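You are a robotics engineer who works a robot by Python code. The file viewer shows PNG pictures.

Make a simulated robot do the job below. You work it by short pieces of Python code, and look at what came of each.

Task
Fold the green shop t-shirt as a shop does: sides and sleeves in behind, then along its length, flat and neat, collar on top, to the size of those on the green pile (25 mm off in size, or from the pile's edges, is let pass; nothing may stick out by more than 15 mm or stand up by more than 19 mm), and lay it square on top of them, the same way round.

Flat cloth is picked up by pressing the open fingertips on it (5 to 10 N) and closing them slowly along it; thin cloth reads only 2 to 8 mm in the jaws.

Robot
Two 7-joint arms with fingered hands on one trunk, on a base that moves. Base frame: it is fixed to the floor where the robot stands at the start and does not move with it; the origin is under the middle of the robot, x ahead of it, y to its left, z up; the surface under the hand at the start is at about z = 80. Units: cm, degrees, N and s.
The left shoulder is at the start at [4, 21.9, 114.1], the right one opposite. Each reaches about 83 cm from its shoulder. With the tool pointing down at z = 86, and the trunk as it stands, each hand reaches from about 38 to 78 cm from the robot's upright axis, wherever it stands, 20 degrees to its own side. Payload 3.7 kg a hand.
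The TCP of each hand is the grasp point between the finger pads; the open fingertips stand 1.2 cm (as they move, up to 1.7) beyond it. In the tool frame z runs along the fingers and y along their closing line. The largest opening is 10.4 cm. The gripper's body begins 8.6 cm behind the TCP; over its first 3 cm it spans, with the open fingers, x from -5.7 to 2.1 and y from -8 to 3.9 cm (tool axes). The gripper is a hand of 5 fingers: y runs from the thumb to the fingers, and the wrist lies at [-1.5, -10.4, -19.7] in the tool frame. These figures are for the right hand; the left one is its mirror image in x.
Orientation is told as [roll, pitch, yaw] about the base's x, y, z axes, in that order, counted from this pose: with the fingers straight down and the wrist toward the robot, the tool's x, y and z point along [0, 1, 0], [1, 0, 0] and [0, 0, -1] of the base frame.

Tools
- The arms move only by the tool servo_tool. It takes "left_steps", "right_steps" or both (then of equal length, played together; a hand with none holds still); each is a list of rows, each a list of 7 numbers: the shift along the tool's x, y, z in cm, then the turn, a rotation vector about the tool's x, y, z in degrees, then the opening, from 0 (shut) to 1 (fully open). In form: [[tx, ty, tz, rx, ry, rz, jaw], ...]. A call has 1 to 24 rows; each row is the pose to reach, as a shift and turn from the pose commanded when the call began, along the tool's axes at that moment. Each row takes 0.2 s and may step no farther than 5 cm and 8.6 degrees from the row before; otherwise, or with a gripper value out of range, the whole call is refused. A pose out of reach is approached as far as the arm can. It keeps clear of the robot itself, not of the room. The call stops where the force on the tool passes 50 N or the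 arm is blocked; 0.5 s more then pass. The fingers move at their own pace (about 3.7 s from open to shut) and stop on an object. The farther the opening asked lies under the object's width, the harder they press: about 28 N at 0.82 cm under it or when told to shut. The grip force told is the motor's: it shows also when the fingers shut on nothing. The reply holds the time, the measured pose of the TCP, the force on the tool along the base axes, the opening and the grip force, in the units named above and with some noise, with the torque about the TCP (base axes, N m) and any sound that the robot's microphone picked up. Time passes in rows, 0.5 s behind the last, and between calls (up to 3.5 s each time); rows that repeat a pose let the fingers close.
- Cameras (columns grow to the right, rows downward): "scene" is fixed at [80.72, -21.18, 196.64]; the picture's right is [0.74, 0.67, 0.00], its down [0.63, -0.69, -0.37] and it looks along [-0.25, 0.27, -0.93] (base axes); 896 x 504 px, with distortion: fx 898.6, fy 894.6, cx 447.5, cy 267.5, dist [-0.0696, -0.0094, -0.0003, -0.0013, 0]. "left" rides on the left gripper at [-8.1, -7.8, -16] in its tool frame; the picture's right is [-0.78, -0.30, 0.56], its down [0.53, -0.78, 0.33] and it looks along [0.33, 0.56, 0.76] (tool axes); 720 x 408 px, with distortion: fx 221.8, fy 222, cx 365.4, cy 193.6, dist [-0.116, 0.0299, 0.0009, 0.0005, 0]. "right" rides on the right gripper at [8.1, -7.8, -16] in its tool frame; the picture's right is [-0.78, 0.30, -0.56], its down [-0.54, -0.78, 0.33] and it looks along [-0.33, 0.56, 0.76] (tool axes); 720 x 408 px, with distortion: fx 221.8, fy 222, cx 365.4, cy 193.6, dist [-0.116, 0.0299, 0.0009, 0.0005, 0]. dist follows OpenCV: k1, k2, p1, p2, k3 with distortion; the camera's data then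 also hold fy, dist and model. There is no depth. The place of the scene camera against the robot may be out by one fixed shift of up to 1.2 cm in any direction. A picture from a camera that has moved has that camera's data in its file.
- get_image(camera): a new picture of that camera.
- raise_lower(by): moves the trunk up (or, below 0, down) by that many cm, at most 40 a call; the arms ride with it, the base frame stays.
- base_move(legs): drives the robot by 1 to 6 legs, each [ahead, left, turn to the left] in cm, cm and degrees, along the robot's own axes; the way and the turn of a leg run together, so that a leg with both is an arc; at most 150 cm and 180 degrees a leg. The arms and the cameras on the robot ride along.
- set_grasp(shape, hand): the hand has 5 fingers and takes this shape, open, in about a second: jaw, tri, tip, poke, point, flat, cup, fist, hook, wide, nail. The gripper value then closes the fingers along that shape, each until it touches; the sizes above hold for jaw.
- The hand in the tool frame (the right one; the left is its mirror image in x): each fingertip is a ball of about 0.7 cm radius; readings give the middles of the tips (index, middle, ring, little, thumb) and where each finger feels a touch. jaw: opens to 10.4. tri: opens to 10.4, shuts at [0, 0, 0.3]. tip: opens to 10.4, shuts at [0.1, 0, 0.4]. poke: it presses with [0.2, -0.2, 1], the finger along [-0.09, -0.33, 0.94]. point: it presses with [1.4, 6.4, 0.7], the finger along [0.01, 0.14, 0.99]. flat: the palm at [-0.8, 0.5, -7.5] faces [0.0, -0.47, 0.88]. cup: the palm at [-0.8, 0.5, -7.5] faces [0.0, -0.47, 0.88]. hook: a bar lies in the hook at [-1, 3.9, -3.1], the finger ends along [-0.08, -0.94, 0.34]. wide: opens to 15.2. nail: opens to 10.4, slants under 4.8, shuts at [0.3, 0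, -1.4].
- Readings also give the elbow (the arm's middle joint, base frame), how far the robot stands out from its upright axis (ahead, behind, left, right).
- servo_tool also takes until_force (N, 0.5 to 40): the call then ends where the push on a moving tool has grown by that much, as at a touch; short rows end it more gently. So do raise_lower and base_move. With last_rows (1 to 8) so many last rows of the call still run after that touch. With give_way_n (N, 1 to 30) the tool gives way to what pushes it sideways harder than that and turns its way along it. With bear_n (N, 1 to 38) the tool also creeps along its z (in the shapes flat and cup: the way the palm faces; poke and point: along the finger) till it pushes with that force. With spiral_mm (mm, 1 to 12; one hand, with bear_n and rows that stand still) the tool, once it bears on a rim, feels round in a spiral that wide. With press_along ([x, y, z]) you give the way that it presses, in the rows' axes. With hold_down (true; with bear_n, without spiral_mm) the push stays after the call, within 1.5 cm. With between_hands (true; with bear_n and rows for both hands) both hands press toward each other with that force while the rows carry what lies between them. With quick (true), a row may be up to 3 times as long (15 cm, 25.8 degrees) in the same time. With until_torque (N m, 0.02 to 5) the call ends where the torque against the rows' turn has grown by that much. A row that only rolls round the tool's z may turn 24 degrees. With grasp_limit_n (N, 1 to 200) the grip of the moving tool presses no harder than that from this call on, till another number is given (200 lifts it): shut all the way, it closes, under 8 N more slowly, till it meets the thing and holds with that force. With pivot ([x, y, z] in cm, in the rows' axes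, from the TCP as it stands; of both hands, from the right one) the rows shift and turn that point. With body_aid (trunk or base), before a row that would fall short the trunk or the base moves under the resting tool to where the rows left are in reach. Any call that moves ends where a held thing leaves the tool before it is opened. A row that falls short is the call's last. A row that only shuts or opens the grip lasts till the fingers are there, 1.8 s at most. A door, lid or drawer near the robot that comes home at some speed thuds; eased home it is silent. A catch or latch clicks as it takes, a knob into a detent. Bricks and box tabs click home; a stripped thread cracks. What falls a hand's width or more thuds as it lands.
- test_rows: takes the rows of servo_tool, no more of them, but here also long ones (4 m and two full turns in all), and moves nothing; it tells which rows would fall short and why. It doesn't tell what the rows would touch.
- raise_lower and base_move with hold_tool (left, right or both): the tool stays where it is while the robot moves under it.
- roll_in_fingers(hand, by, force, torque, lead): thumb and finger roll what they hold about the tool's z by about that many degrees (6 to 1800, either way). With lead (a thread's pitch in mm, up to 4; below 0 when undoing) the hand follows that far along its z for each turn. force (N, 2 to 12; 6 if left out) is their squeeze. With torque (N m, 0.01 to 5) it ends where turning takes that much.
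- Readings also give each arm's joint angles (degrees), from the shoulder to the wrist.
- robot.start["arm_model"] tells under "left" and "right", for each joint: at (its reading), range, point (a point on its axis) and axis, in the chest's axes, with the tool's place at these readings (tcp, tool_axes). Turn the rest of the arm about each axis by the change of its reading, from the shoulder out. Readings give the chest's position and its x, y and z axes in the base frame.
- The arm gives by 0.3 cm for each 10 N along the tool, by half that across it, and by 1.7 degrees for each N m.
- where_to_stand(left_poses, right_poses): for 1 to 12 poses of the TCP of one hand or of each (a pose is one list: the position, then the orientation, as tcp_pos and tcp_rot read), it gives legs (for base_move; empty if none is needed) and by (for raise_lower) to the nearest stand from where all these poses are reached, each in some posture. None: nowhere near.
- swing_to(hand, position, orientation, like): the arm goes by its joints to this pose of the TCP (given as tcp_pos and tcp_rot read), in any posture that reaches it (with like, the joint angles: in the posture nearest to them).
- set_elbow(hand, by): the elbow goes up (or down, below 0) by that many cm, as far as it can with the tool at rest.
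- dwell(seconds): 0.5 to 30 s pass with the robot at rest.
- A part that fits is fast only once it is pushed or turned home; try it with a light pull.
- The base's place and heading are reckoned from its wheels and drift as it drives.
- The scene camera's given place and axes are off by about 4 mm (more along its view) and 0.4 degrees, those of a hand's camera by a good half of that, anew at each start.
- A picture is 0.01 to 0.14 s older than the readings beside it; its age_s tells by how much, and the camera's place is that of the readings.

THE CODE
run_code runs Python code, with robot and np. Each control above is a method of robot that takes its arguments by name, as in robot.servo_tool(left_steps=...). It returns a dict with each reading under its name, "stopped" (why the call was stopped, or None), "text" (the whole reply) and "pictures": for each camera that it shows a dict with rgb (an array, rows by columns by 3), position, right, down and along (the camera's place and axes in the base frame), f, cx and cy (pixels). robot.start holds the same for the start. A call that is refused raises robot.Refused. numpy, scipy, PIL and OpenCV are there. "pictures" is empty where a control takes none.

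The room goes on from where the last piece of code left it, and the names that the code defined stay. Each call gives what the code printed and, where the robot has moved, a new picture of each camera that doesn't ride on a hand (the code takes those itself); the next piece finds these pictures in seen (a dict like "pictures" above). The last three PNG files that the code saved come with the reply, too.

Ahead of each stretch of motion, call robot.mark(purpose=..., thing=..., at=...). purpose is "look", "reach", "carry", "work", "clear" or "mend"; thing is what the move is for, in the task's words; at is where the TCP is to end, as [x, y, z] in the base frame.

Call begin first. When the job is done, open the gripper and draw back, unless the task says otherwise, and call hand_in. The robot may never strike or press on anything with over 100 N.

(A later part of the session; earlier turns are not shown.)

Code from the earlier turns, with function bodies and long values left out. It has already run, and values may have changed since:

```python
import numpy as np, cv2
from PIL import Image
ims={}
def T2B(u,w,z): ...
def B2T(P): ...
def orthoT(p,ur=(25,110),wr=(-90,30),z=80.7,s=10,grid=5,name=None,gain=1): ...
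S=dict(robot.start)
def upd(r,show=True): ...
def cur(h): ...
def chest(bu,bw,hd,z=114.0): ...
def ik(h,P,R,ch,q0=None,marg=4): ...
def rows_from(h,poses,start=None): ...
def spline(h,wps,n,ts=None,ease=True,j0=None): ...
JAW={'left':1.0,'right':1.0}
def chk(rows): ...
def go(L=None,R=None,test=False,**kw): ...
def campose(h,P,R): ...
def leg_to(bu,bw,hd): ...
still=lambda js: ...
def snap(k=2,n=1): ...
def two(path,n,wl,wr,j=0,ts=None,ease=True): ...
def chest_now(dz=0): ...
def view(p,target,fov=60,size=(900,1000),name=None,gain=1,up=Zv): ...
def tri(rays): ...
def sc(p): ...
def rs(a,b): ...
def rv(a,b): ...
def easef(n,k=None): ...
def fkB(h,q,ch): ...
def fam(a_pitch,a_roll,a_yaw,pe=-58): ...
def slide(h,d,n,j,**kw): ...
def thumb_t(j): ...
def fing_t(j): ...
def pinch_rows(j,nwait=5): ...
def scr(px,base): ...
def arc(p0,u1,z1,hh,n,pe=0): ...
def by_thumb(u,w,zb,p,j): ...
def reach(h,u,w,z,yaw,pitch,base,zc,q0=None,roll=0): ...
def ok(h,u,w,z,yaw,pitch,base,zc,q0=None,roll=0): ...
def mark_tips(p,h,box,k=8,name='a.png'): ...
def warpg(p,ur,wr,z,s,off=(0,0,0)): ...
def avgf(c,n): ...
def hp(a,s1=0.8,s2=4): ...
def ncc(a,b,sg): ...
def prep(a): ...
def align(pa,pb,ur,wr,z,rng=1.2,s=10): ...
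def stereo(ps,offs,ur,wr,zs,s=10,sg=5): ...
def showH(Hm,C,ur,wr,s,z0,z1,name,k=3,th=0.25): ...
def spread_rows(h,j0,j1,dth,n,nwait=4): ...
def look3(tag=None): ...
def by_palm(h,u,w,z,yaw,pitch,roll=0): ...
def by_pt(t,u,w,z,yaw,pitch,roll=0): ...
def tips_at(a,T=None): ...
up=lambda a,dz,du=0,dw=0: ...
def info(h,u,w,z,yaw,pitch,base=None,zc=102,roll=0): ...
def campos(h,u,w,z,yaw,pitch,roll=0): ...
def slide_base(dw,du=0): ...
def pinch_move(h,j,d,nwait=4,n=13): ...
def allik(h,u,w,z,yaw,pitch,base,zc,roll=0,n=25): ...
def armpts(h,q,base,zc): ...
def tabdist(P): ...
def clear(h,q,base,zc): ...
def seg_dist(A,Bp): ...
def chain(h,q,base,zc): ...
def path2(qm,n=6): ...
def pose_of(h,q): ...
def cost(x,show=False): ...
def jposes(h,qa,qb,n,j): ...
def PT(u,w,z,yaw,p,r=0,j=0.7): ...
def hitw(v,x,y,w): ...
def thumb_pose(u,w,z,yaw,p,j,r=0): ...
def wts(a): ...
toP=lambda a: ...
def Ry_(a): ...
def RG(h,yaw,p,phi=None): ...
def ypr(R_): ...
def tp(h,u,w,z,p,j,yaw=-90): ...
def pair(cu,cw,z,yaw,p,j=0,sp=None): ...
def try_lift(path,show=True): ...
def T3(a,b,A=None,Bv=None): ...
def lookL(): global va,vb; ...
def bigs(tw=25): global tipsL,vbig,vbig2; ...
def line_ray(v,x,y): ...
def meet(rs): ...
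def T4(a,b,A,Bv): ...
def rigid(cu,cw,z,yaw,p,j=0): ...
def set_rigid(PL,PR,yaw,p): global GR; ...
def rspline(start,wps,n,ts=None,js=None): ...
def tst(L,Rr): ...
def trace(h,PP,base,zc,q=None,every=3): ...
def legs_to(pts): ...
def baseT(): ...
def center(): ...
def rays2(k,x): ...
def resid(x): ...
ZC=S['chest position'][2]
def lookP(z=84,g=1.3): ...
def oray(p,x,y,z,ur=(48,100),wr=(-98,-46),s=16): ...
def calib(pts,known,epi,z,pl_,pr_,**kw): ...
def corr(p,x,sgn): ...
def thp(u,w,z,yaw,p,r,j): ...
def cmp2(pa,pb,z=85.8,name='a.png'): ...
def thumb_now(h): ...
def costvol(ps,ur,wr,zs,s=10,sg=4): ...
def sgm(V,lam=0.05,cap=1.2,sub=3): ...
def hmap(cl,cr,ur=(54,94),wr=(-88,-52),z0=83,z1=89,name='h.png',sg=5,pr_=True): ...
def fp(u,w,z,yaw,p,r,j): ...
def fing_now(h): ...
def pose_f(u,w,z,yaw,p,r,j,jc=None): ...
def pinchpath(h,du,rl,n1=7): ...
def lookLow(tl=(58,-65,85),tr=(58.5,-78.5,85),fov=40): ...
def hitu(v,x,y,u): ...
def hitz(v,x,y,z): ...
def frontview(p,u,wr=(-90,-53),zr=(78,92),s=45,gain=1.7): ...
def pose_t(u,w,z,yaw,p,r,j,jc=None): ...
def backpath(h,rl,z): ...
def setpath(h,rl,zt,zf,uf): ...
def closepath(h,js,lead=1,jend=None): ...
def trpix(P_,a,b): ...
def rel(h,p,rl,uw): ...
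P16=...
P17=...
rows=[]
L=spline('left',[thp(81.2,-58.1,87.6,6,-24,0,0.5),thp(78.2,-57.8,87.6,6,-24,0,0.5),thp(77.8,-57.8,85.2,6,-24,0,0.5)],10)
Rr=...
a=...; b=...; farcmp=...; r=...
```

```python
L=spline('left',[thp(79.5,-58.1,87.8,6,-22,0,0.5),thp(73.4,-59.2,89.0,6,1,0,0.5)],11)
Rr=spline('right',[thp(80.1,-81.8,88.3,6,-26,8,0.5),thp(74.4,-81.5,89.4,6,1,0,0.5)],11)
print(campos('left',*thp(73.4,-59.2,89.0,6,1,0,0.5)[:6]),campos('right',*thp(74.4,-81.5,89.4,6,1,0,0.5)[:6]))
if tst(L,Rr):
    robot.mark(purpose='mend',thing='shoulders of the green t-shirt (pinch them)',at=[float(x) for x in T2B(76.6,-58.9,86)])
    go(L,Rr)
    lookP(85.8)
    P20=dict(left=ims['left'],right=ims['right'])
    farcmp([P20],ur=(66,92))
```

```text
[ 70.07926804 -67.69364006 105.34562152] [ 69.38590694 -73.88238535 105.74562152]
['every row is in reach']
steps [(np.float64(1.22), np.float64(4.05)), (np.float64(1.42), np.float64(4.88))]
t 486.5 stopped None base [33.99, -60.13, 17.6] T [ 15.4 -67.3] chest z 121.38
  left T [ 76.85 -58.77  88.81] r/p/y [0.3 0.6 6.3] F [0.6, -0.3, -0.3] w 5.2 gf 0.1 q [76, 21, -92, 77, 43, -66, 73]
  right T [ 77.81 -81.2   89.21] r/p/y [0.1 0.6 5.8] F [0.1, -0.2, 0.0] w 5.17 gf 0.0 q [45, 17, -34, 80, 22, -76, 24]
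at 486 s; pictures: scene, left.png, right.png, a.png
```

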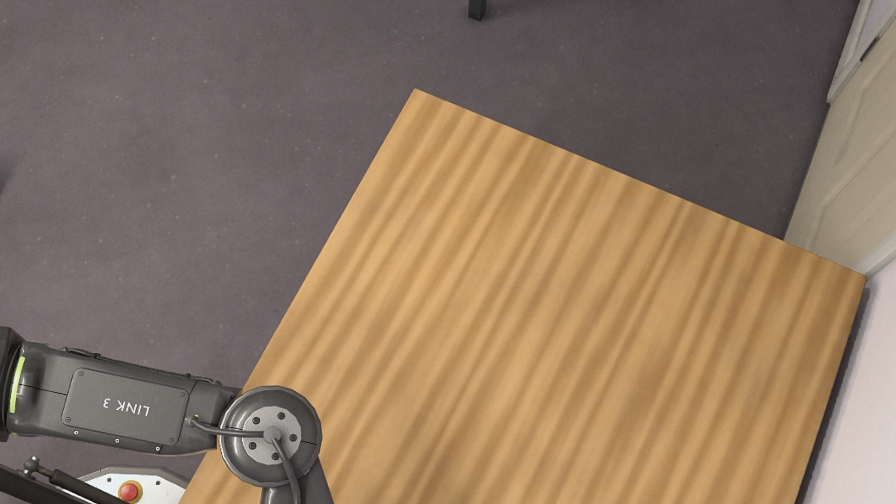

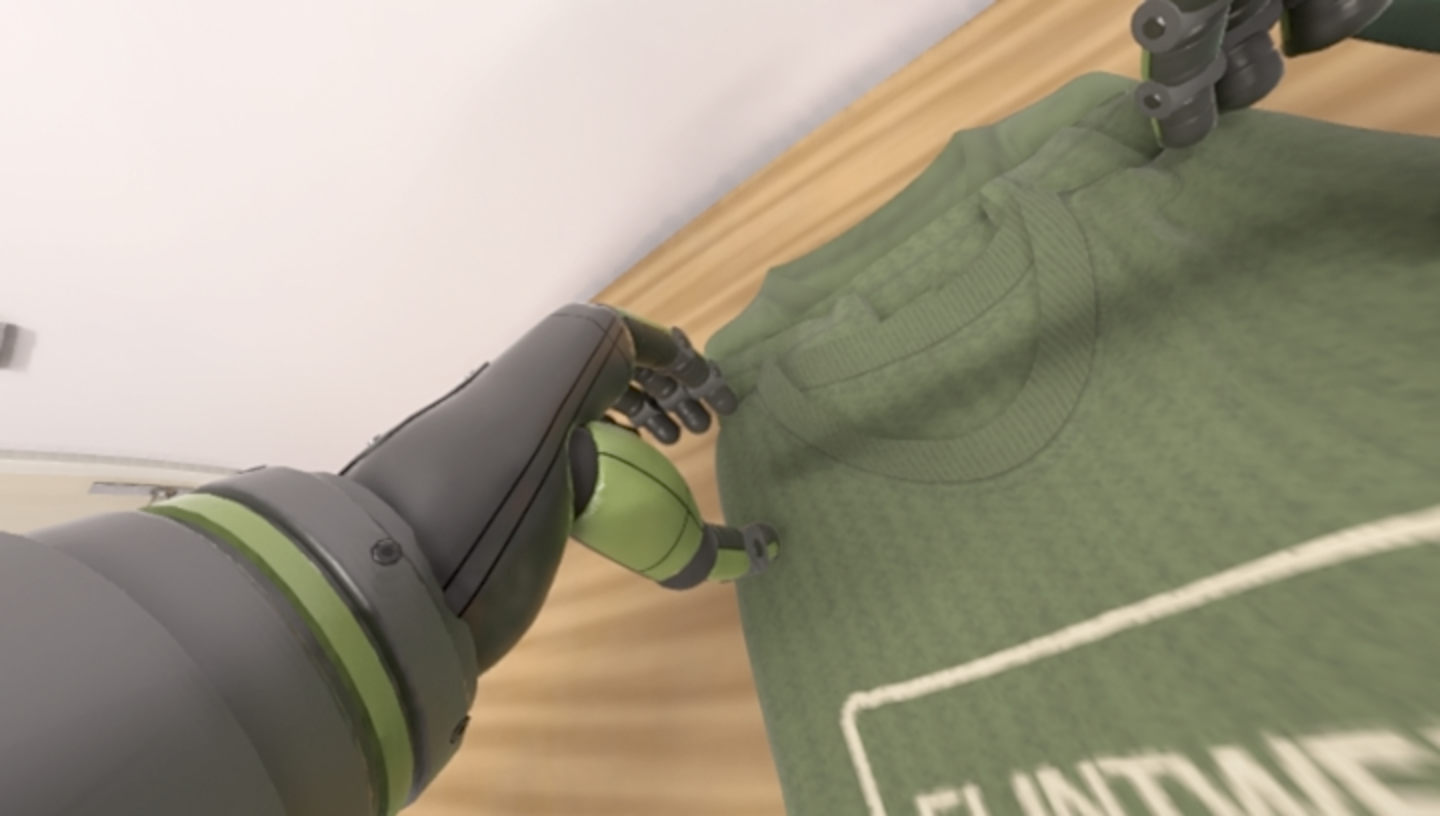

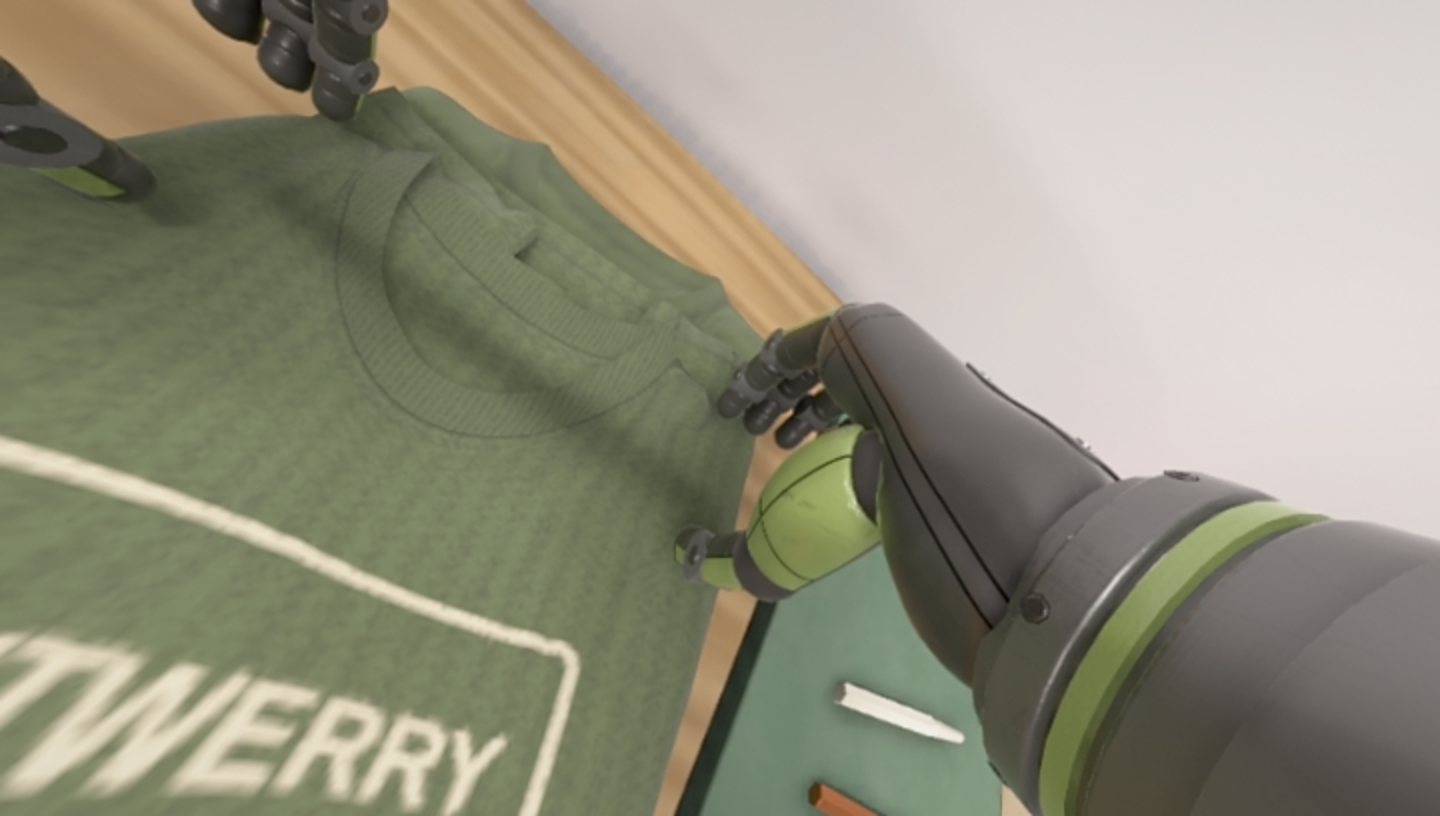

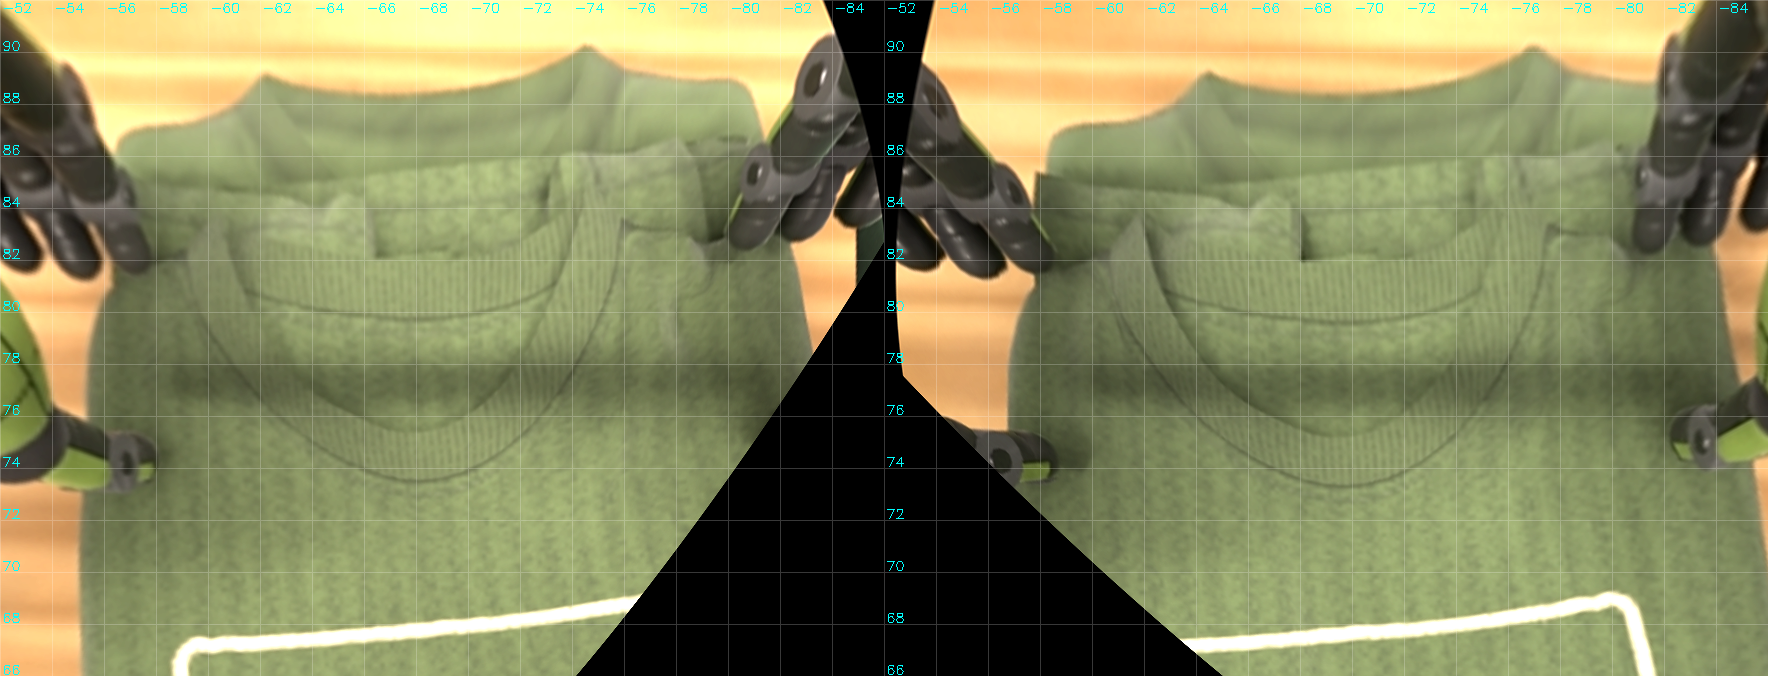

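```python
L=spline('left',[thp(73.6,-59.1,85.55,6,2,0,0.5)],6)
Rr=spline('right',[thp(74.7,-81.6,86.0,6,2,0,0.5)],6)
go(L,Rr)
def pm(h,j0,j1,n,nw=3,tail=3):
    rows=still([j0]*nw)
    js=np.linspace(j0,j1,n+1)[1:]
    for j in js: rows.append([0,float(-5.15*(j0-j)),0,0,0,0,float(j)])
    for i in range(tail): rows.append([0,float(-5.15*(j0-j1)),0,0,0,0,0.0])
    return rows
r=robot.servo_tool(left_steps=pm('left',0.5,0.08,13),right_steps=pm('right',0.5,0.08,13),bear_n=7,grasp_limit_n=10);upd(r)
JAW['left']=JAW['right']=0
print([l for l in S['text'].split('\n') if 'finger' in l or 'touch' in l])
lookP(85.8)
P21=dict(left=ims['left'],right=ims['right'])
farcmp([P20,P21],ur=(68,90))
```

```text
steps [(np.float64(0.74), np.float64(0.35)), (np.float64(0.73), np.float64(0.34))]
t 488.1 stopped None base [33.99, -60.13, 17.6] T [ 15.4 -67.3] chest z 121.38
  left T [ 76.97 -58.77  85.82] r/p/y [-0.3  2.1  6.2] F [0.0, -0.6, 3.5] w 5.15 gf 0.1 q [73, 20, -92, 72, 43, -63, 72]
  right T [ 78.04 -81.25  86.34] r/p/y [-0.3  2.1  6.2] F [0.2, 0.2, 3.2] w 5.17 gf 0.0 q [44, 16, -35, 74, 22, -73, 23]
t 492.4 stopped None base [33.99, -60.13, 17.6] T [ 15.4 -67.3] chest z 121.38
  left T [ 75.   -59.    85.56] r/p/y [-0.4  1.6  6.3] F [4.2, 1.4, 7.2] w 2.08 gf 9.3 q [72, 22, -92, 78, 40, -66, 75]
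  right T [ 76.09 -81.41  86.11] r/p/y [-0.3  1.5  6.3] F [3.7, 1.3, 8.6] w 1.53 gf 10.0 q [41, 18, -35, 81, 21, -74, 25]
['left_fingertips: [[-0.63, 1.51, 0.29], [1.09, 1.7, 0.35], [2.77, 1.23, -0.05], [4.3, 1.34, -1.21], [-0.05, -0.8, -0.01]]', 'right_fingertips: [[0.65, 1.32, 0.31], [-1.03, 1.62, 0.29], [-2.78, 1.0, 0.0], [-4.27, 1.22, -1.26], [0.08, -0.87, 0.14]]']
at 492 s; pictures: scene, left.png, right.png, a.png
```

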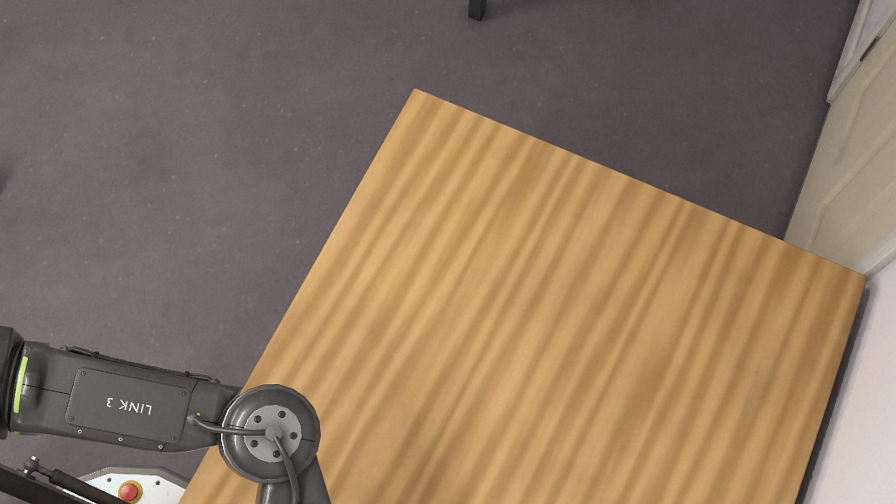

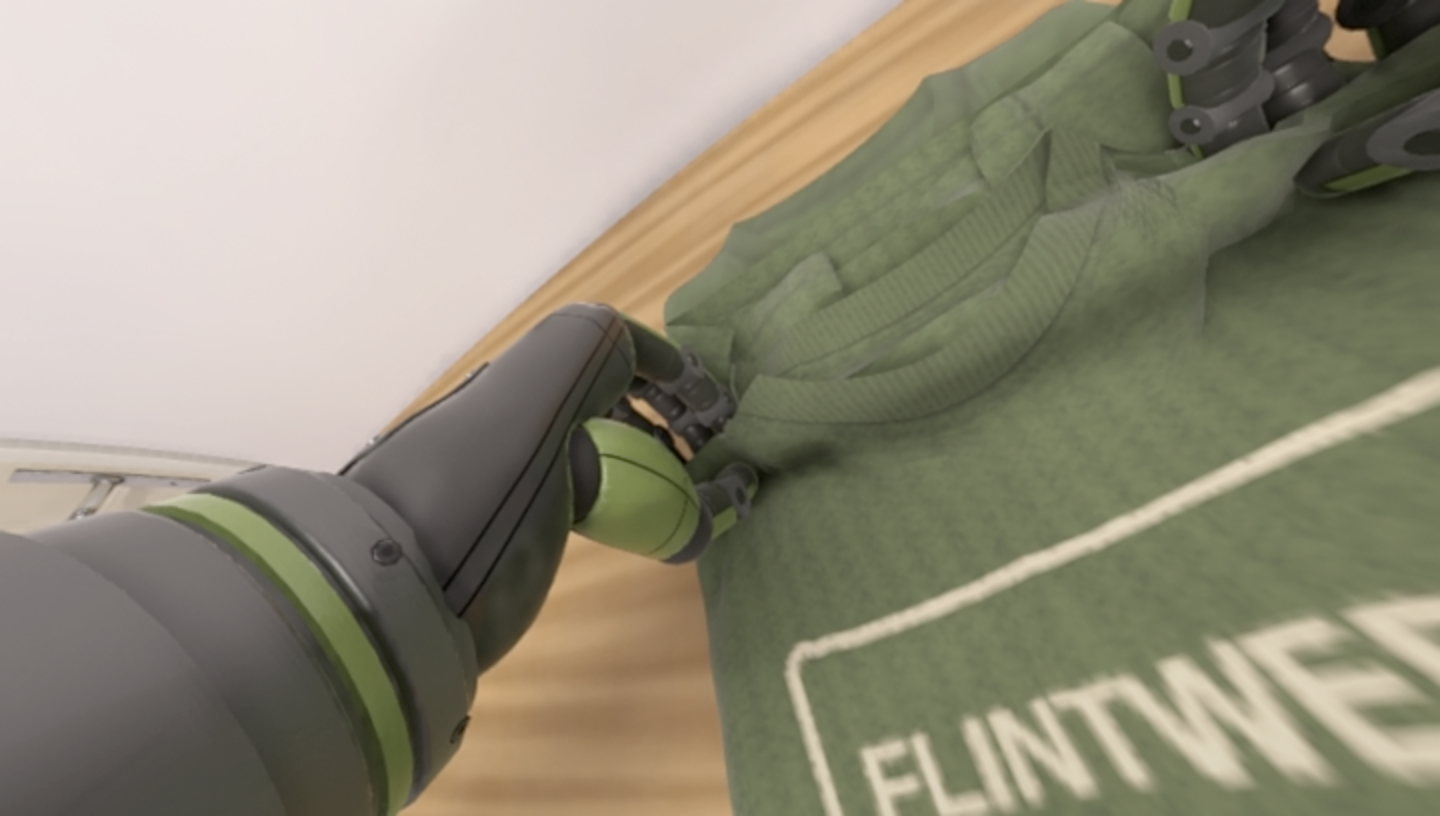

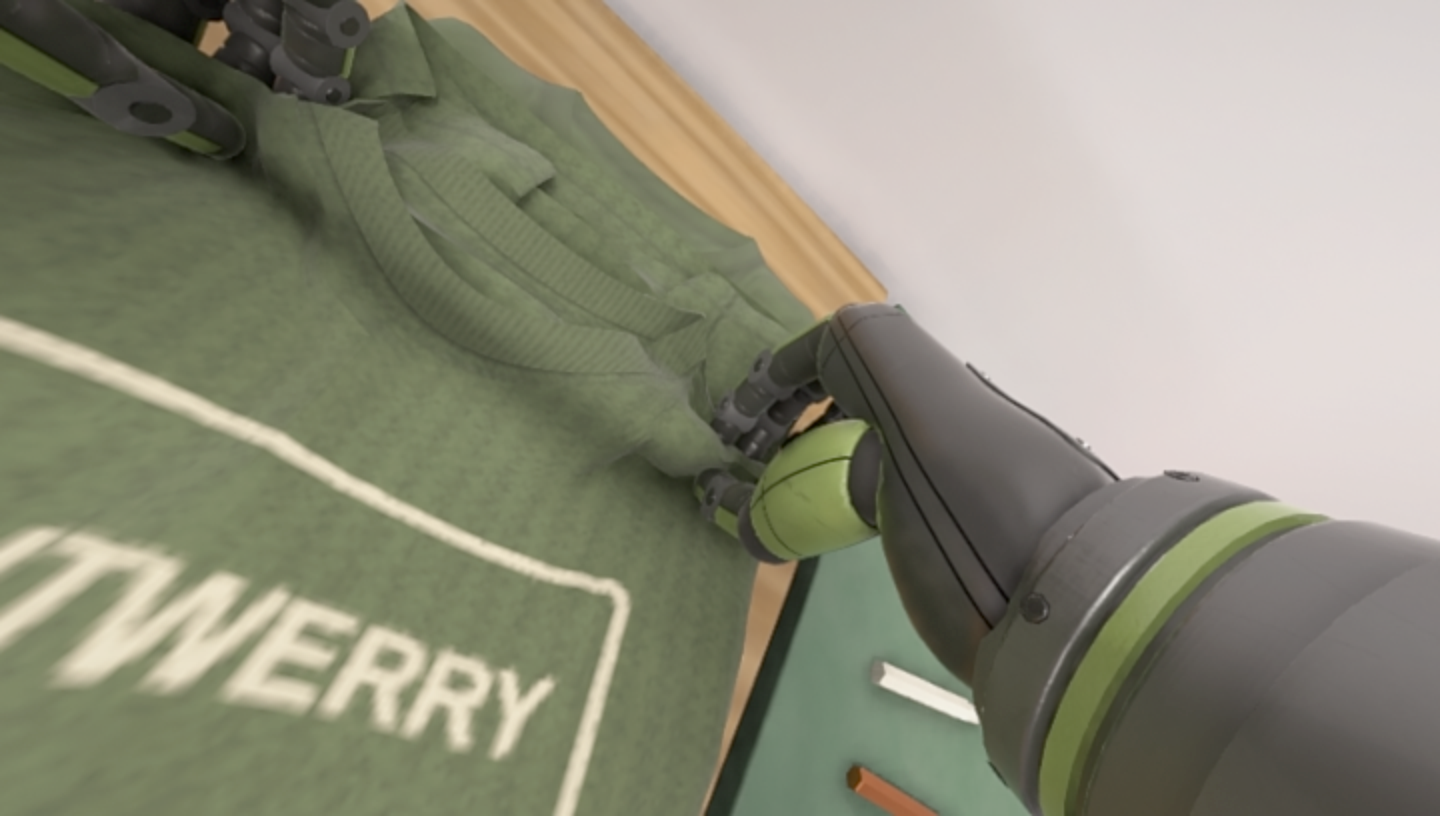

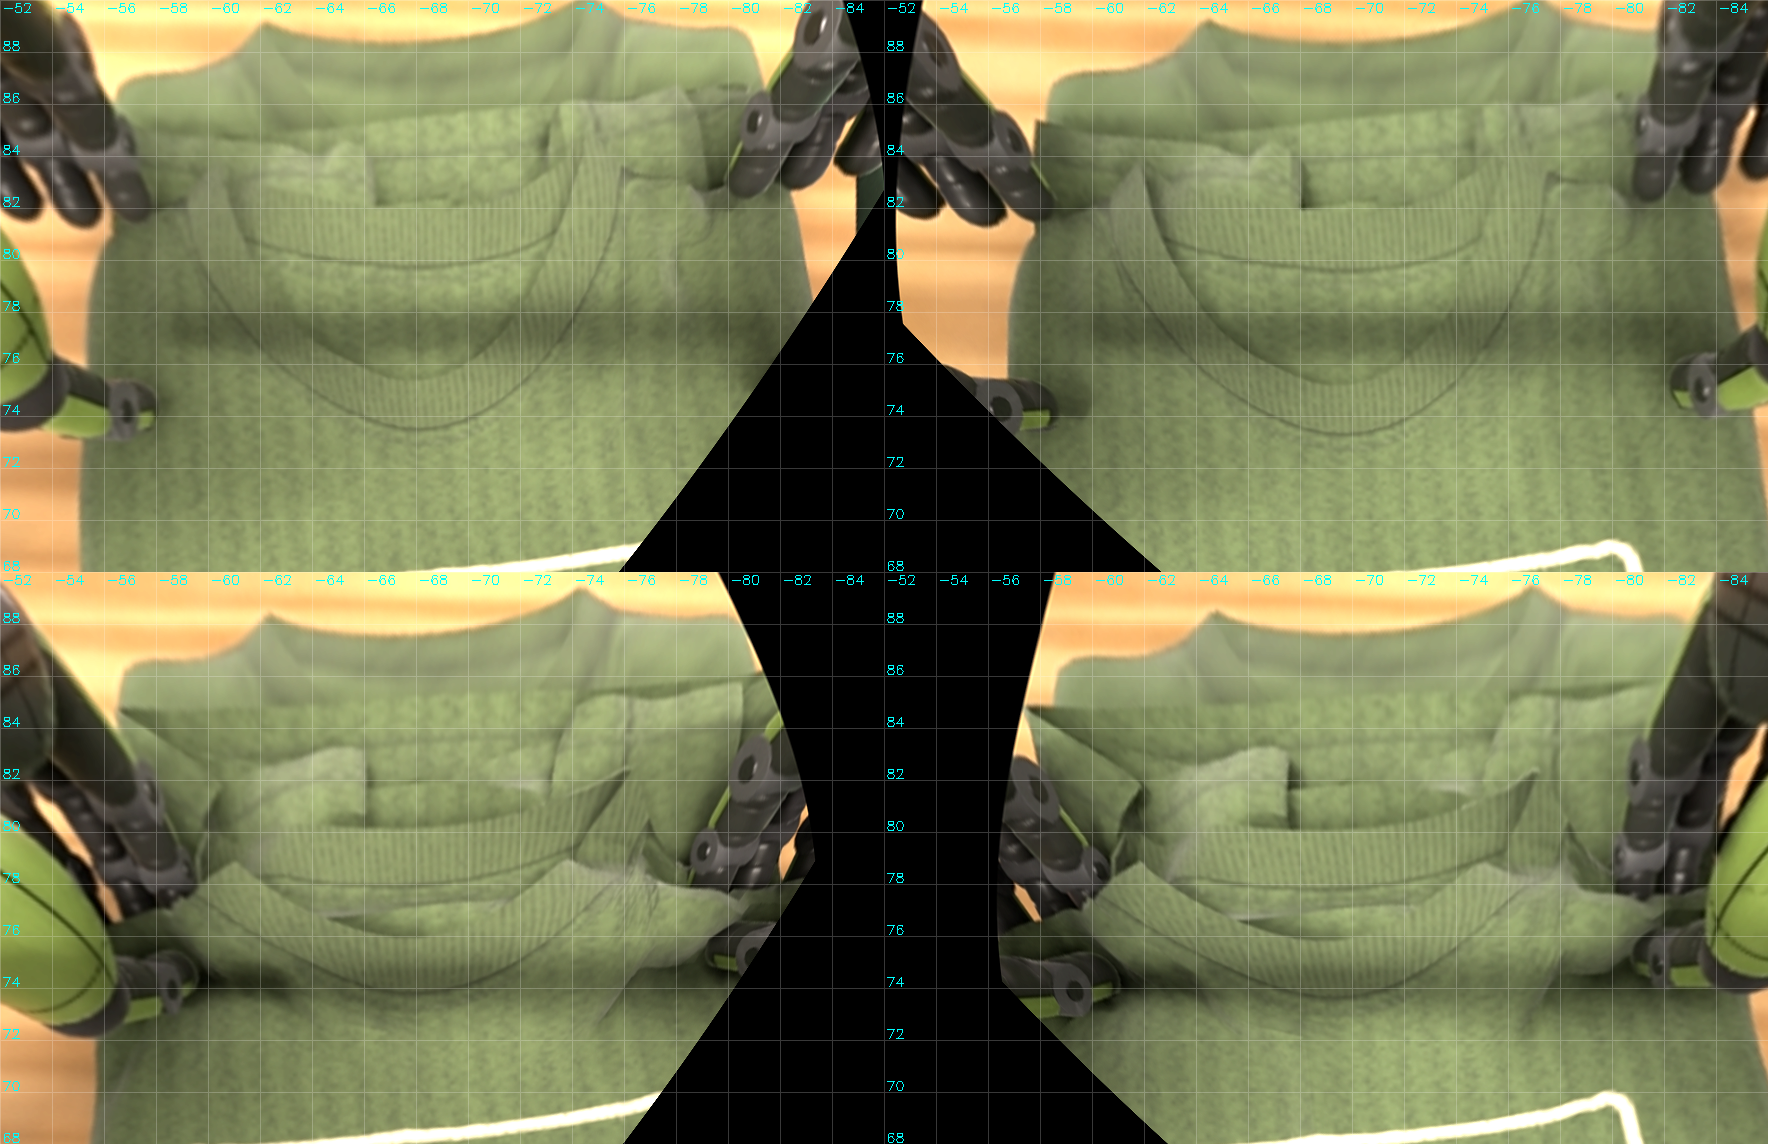

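```python
pL=B2T(cur('left')[0]);pR=B2T(cur('right')[0])
L=spline('left',[[pL[0]+0.6,pL[1],88.3,6,0,0,0]],7,j0=0)
Rr=spline('right',[[pR[0]+0.6,pR[1],88.8,6,0,0,0]],7,j0=0)
robot.mark(purpose='work',thing='draw the collar half of the green t-shirt forward',at=[float(x) for x in T2B(83,-59.3,87.5)])
go(L,Rr)
lookP(85.8)
P22=dict(left=ims['left'],right=ims['right'])
farcmp([P21,P22],ur=(68,90))
```

```text
steps [(np.float64(0.57), np.float64(0.34)), (np.float64(0.56), np.float64(0.32))]
t 494.4 stopped None base [33.99, -60.14, 17.6] T [ 15.4 -67.3] chest z 121.38
  left T [ 75.37 -59.01  87.86] r/p/y [0.3 0.4 5.9] F [-0.2, -0.7, -0.4] w 1.25 gf 10.1 q [74, 22, -91, 80, 40, -68, 75]
  right T [ 76.46 -81.5   88.23] r/p/y [0.  0.9 5.9] F [0.0, -0.1, 0.0] w 1.27 gf 10.0 q [42, 18, -34, 82, 22, -77, 25]
at 494 s; pictures: scene, left.png, right.png, a.png
```

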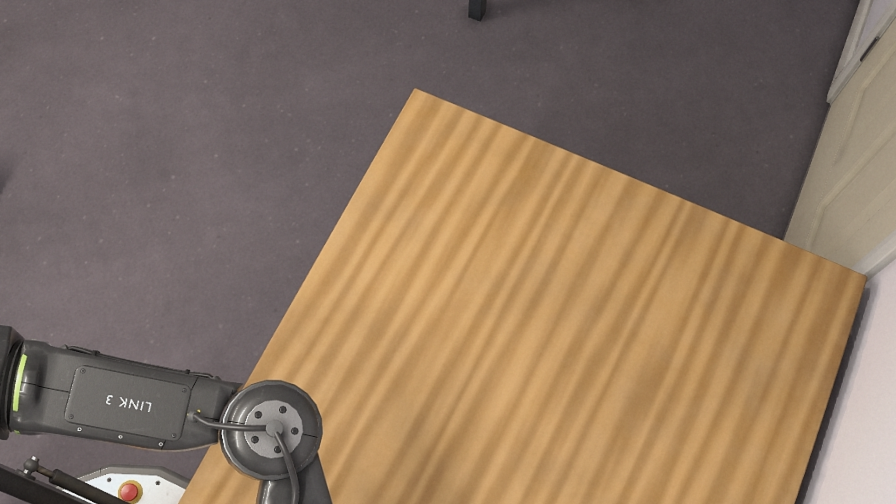

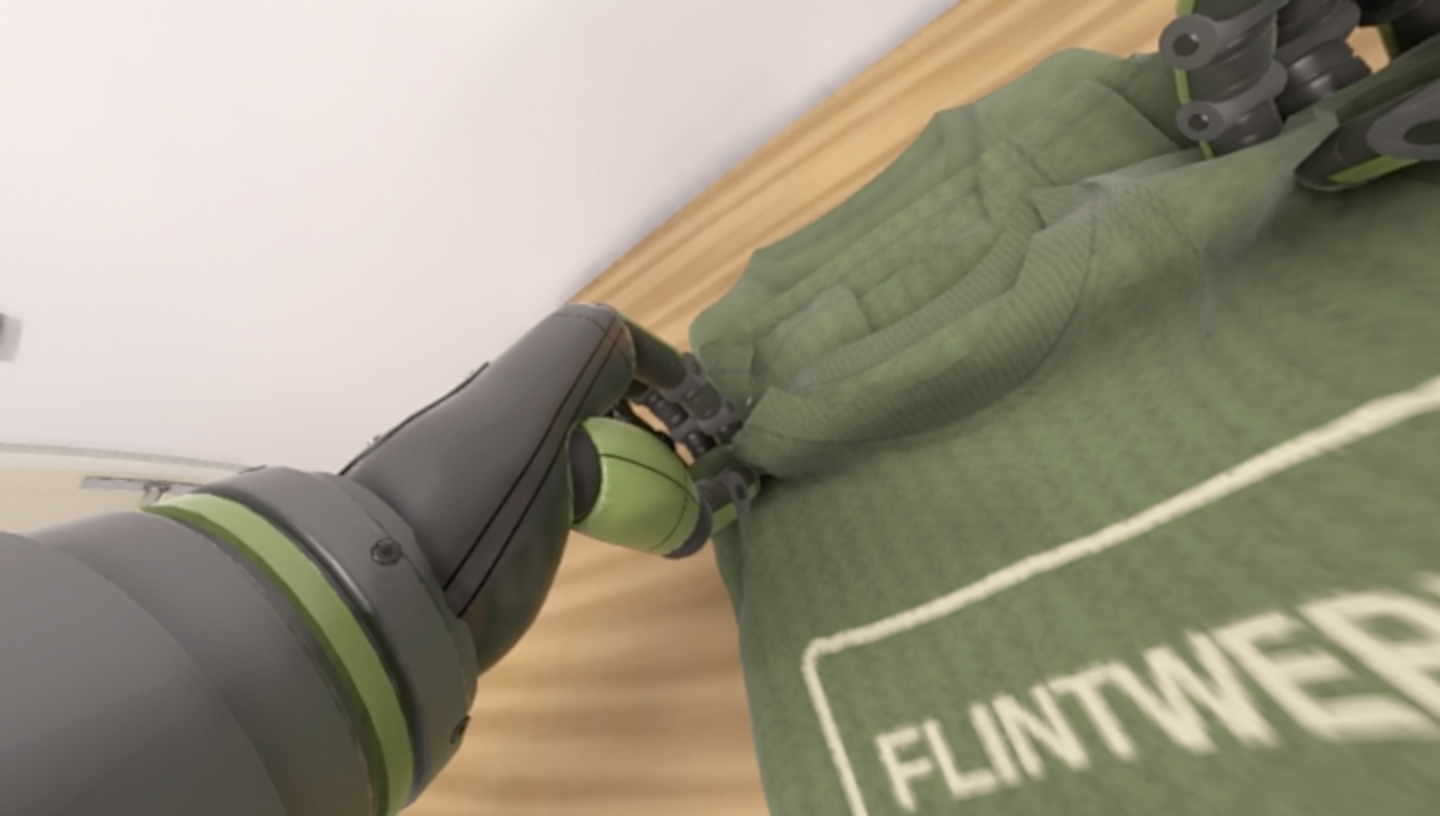

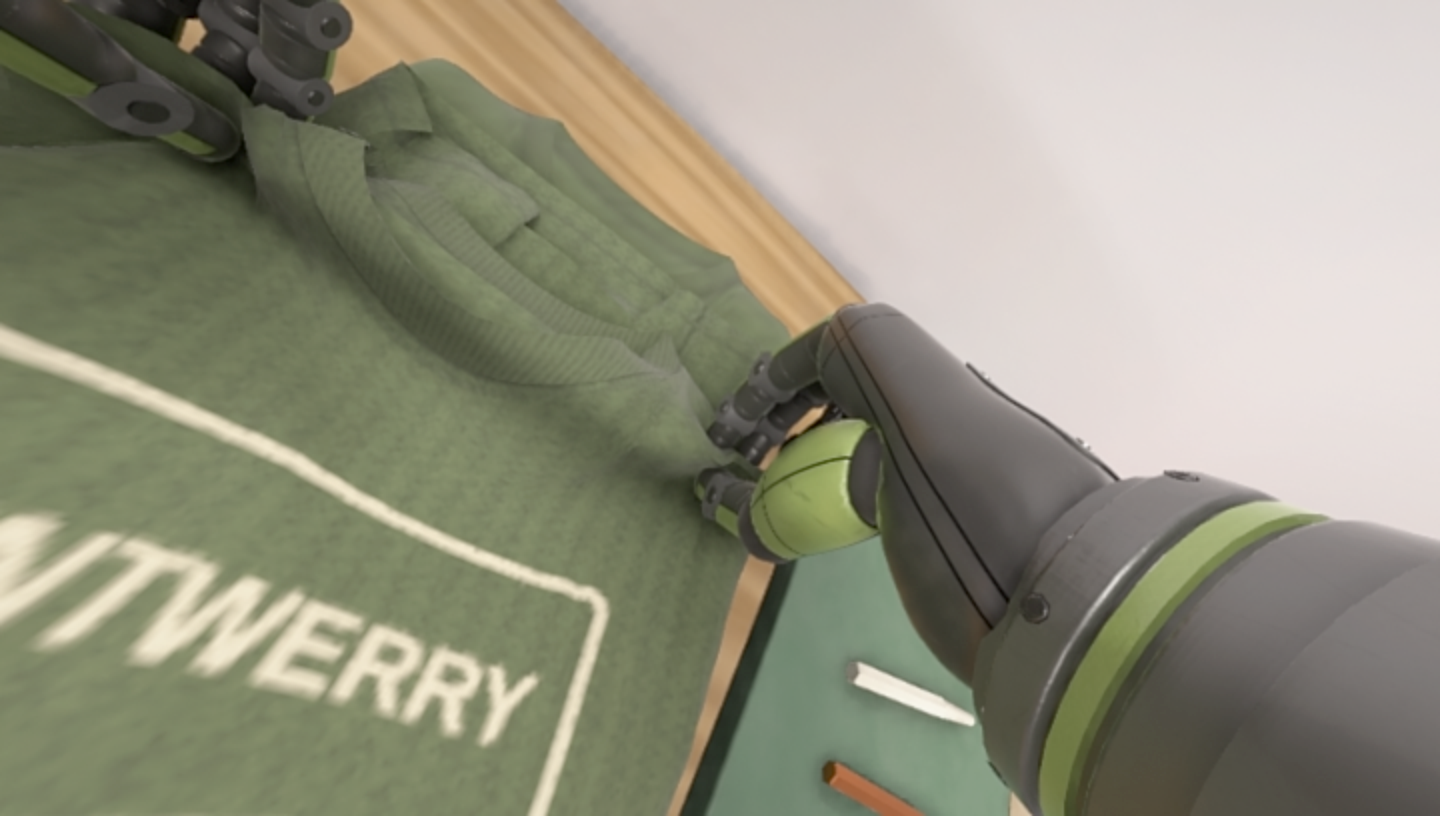

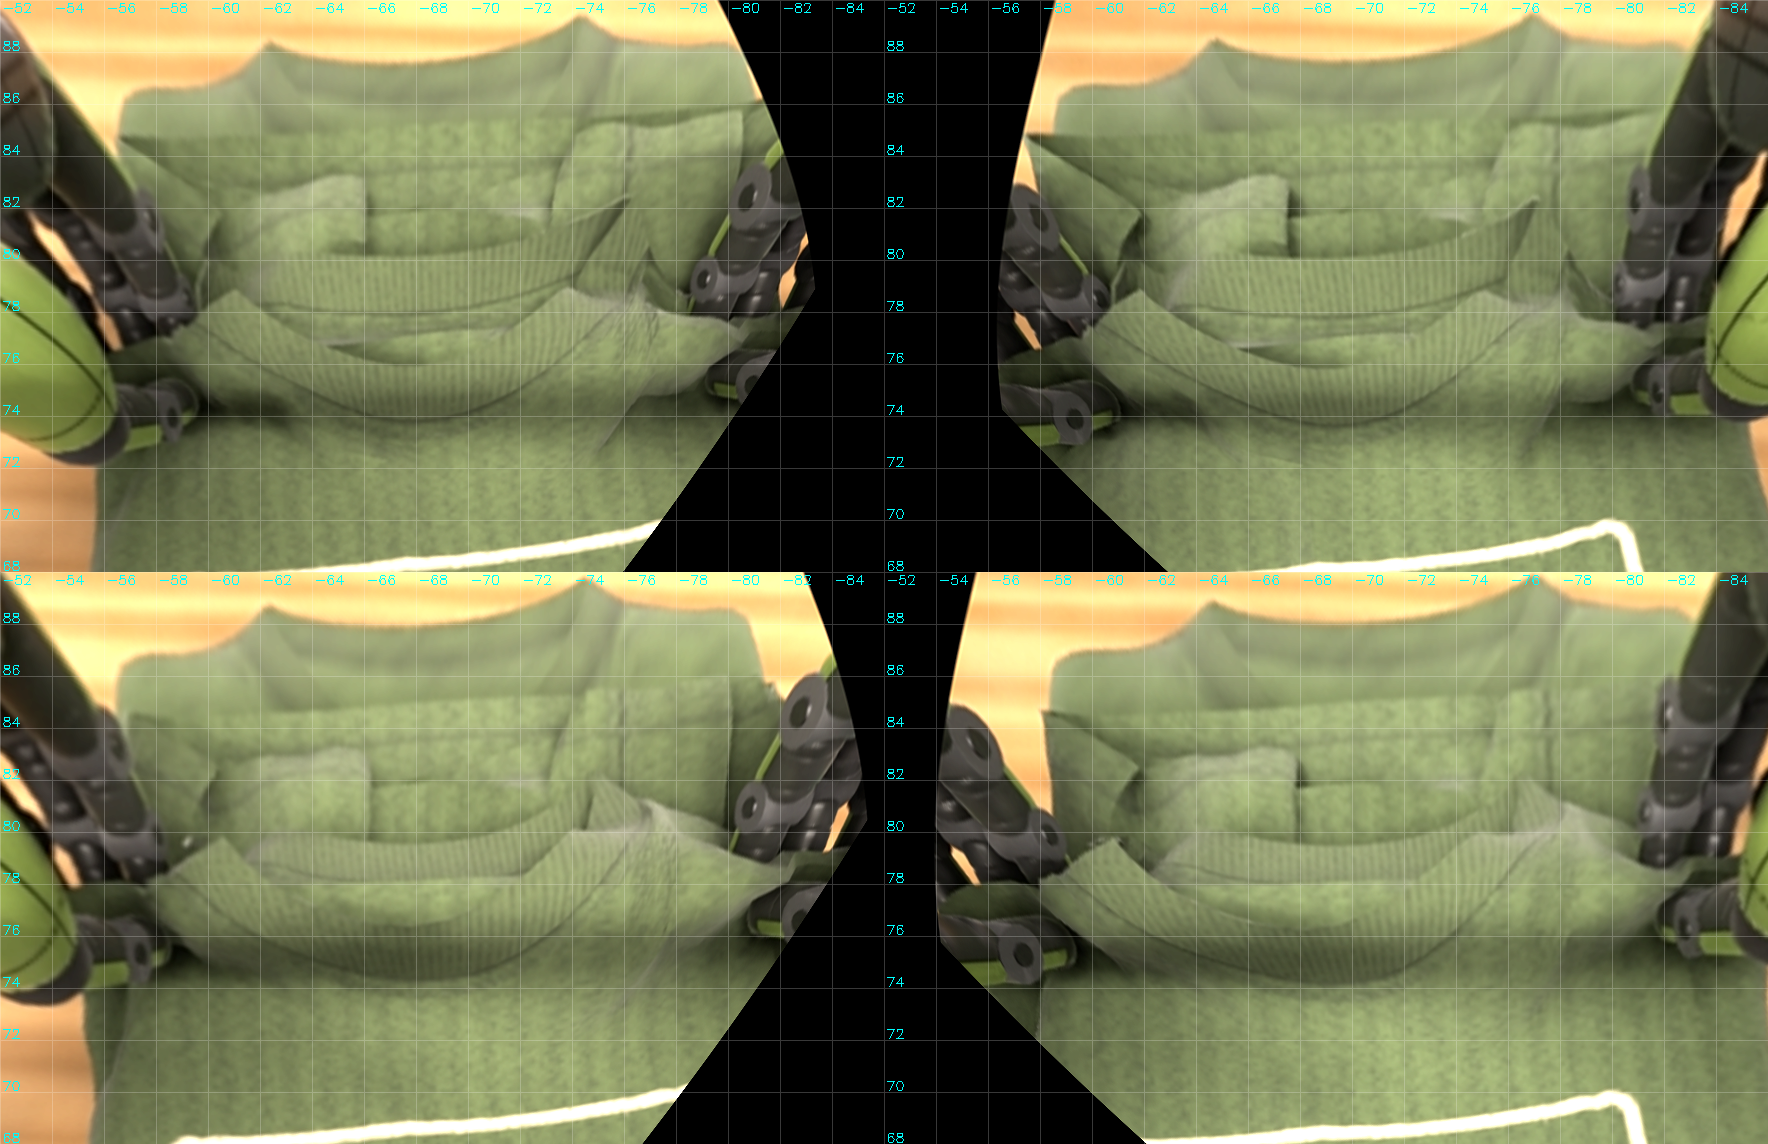

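```python
L=spline('left',[[79.3,-59.1,88.4,6,-8,0,0]],11,j0=0)
Rr=spline('right',[[80.4,-81.5,88.8,6,-9,2,0]],11,j0=0)
print(info('right',84.2,-81.5,86.5,6,-16,zc=ZC,roll=3),info('left',83,-59.2,86,6,-14,zc=ZC))
if tst(L,Rr):
    go(L,Rr)
    lookP(85.8)
    P23=dict(left=ims['left'],right=ims['right'])
    farcmp([P22,P23],ur=(68,90))
```

```text
[42, 16, -33, 69, 17, -48, 23] e0.00 el[42, -96, 100] d52.7 [70, 14, -94, 63, 24, -54, 81] e0.00 el[49, -39, 111] d54.1
['every row is in reach']
steps [(np.float64(0.5), np.float64(1.05)), (np.float64(0.5), np.float64(1.26))]
t 497.0 stopped None base [33.99, -60.13, 17.6] T [ 15.4 -67.3] chest z 121.38
  left T [ 79.31 -59.12  88.39] r/p/y [-0.1 -7.9  5.9] F [0.1, -0.5, -0.3] w 1.25 gf 9.8 q [73, 20, -91, 76, 32, -63, 77]
  right T [ 80.43 -81.48  88.81] r/p/y [ 2.1 -9.   5.8] F [-0.3, -0.1, 0.2] w 1.27 gf 10.1 q [42, 18, -32, 79, 19, -64, 25]
at 497 s; pictures: scene, left.png, right.png, a.png
```

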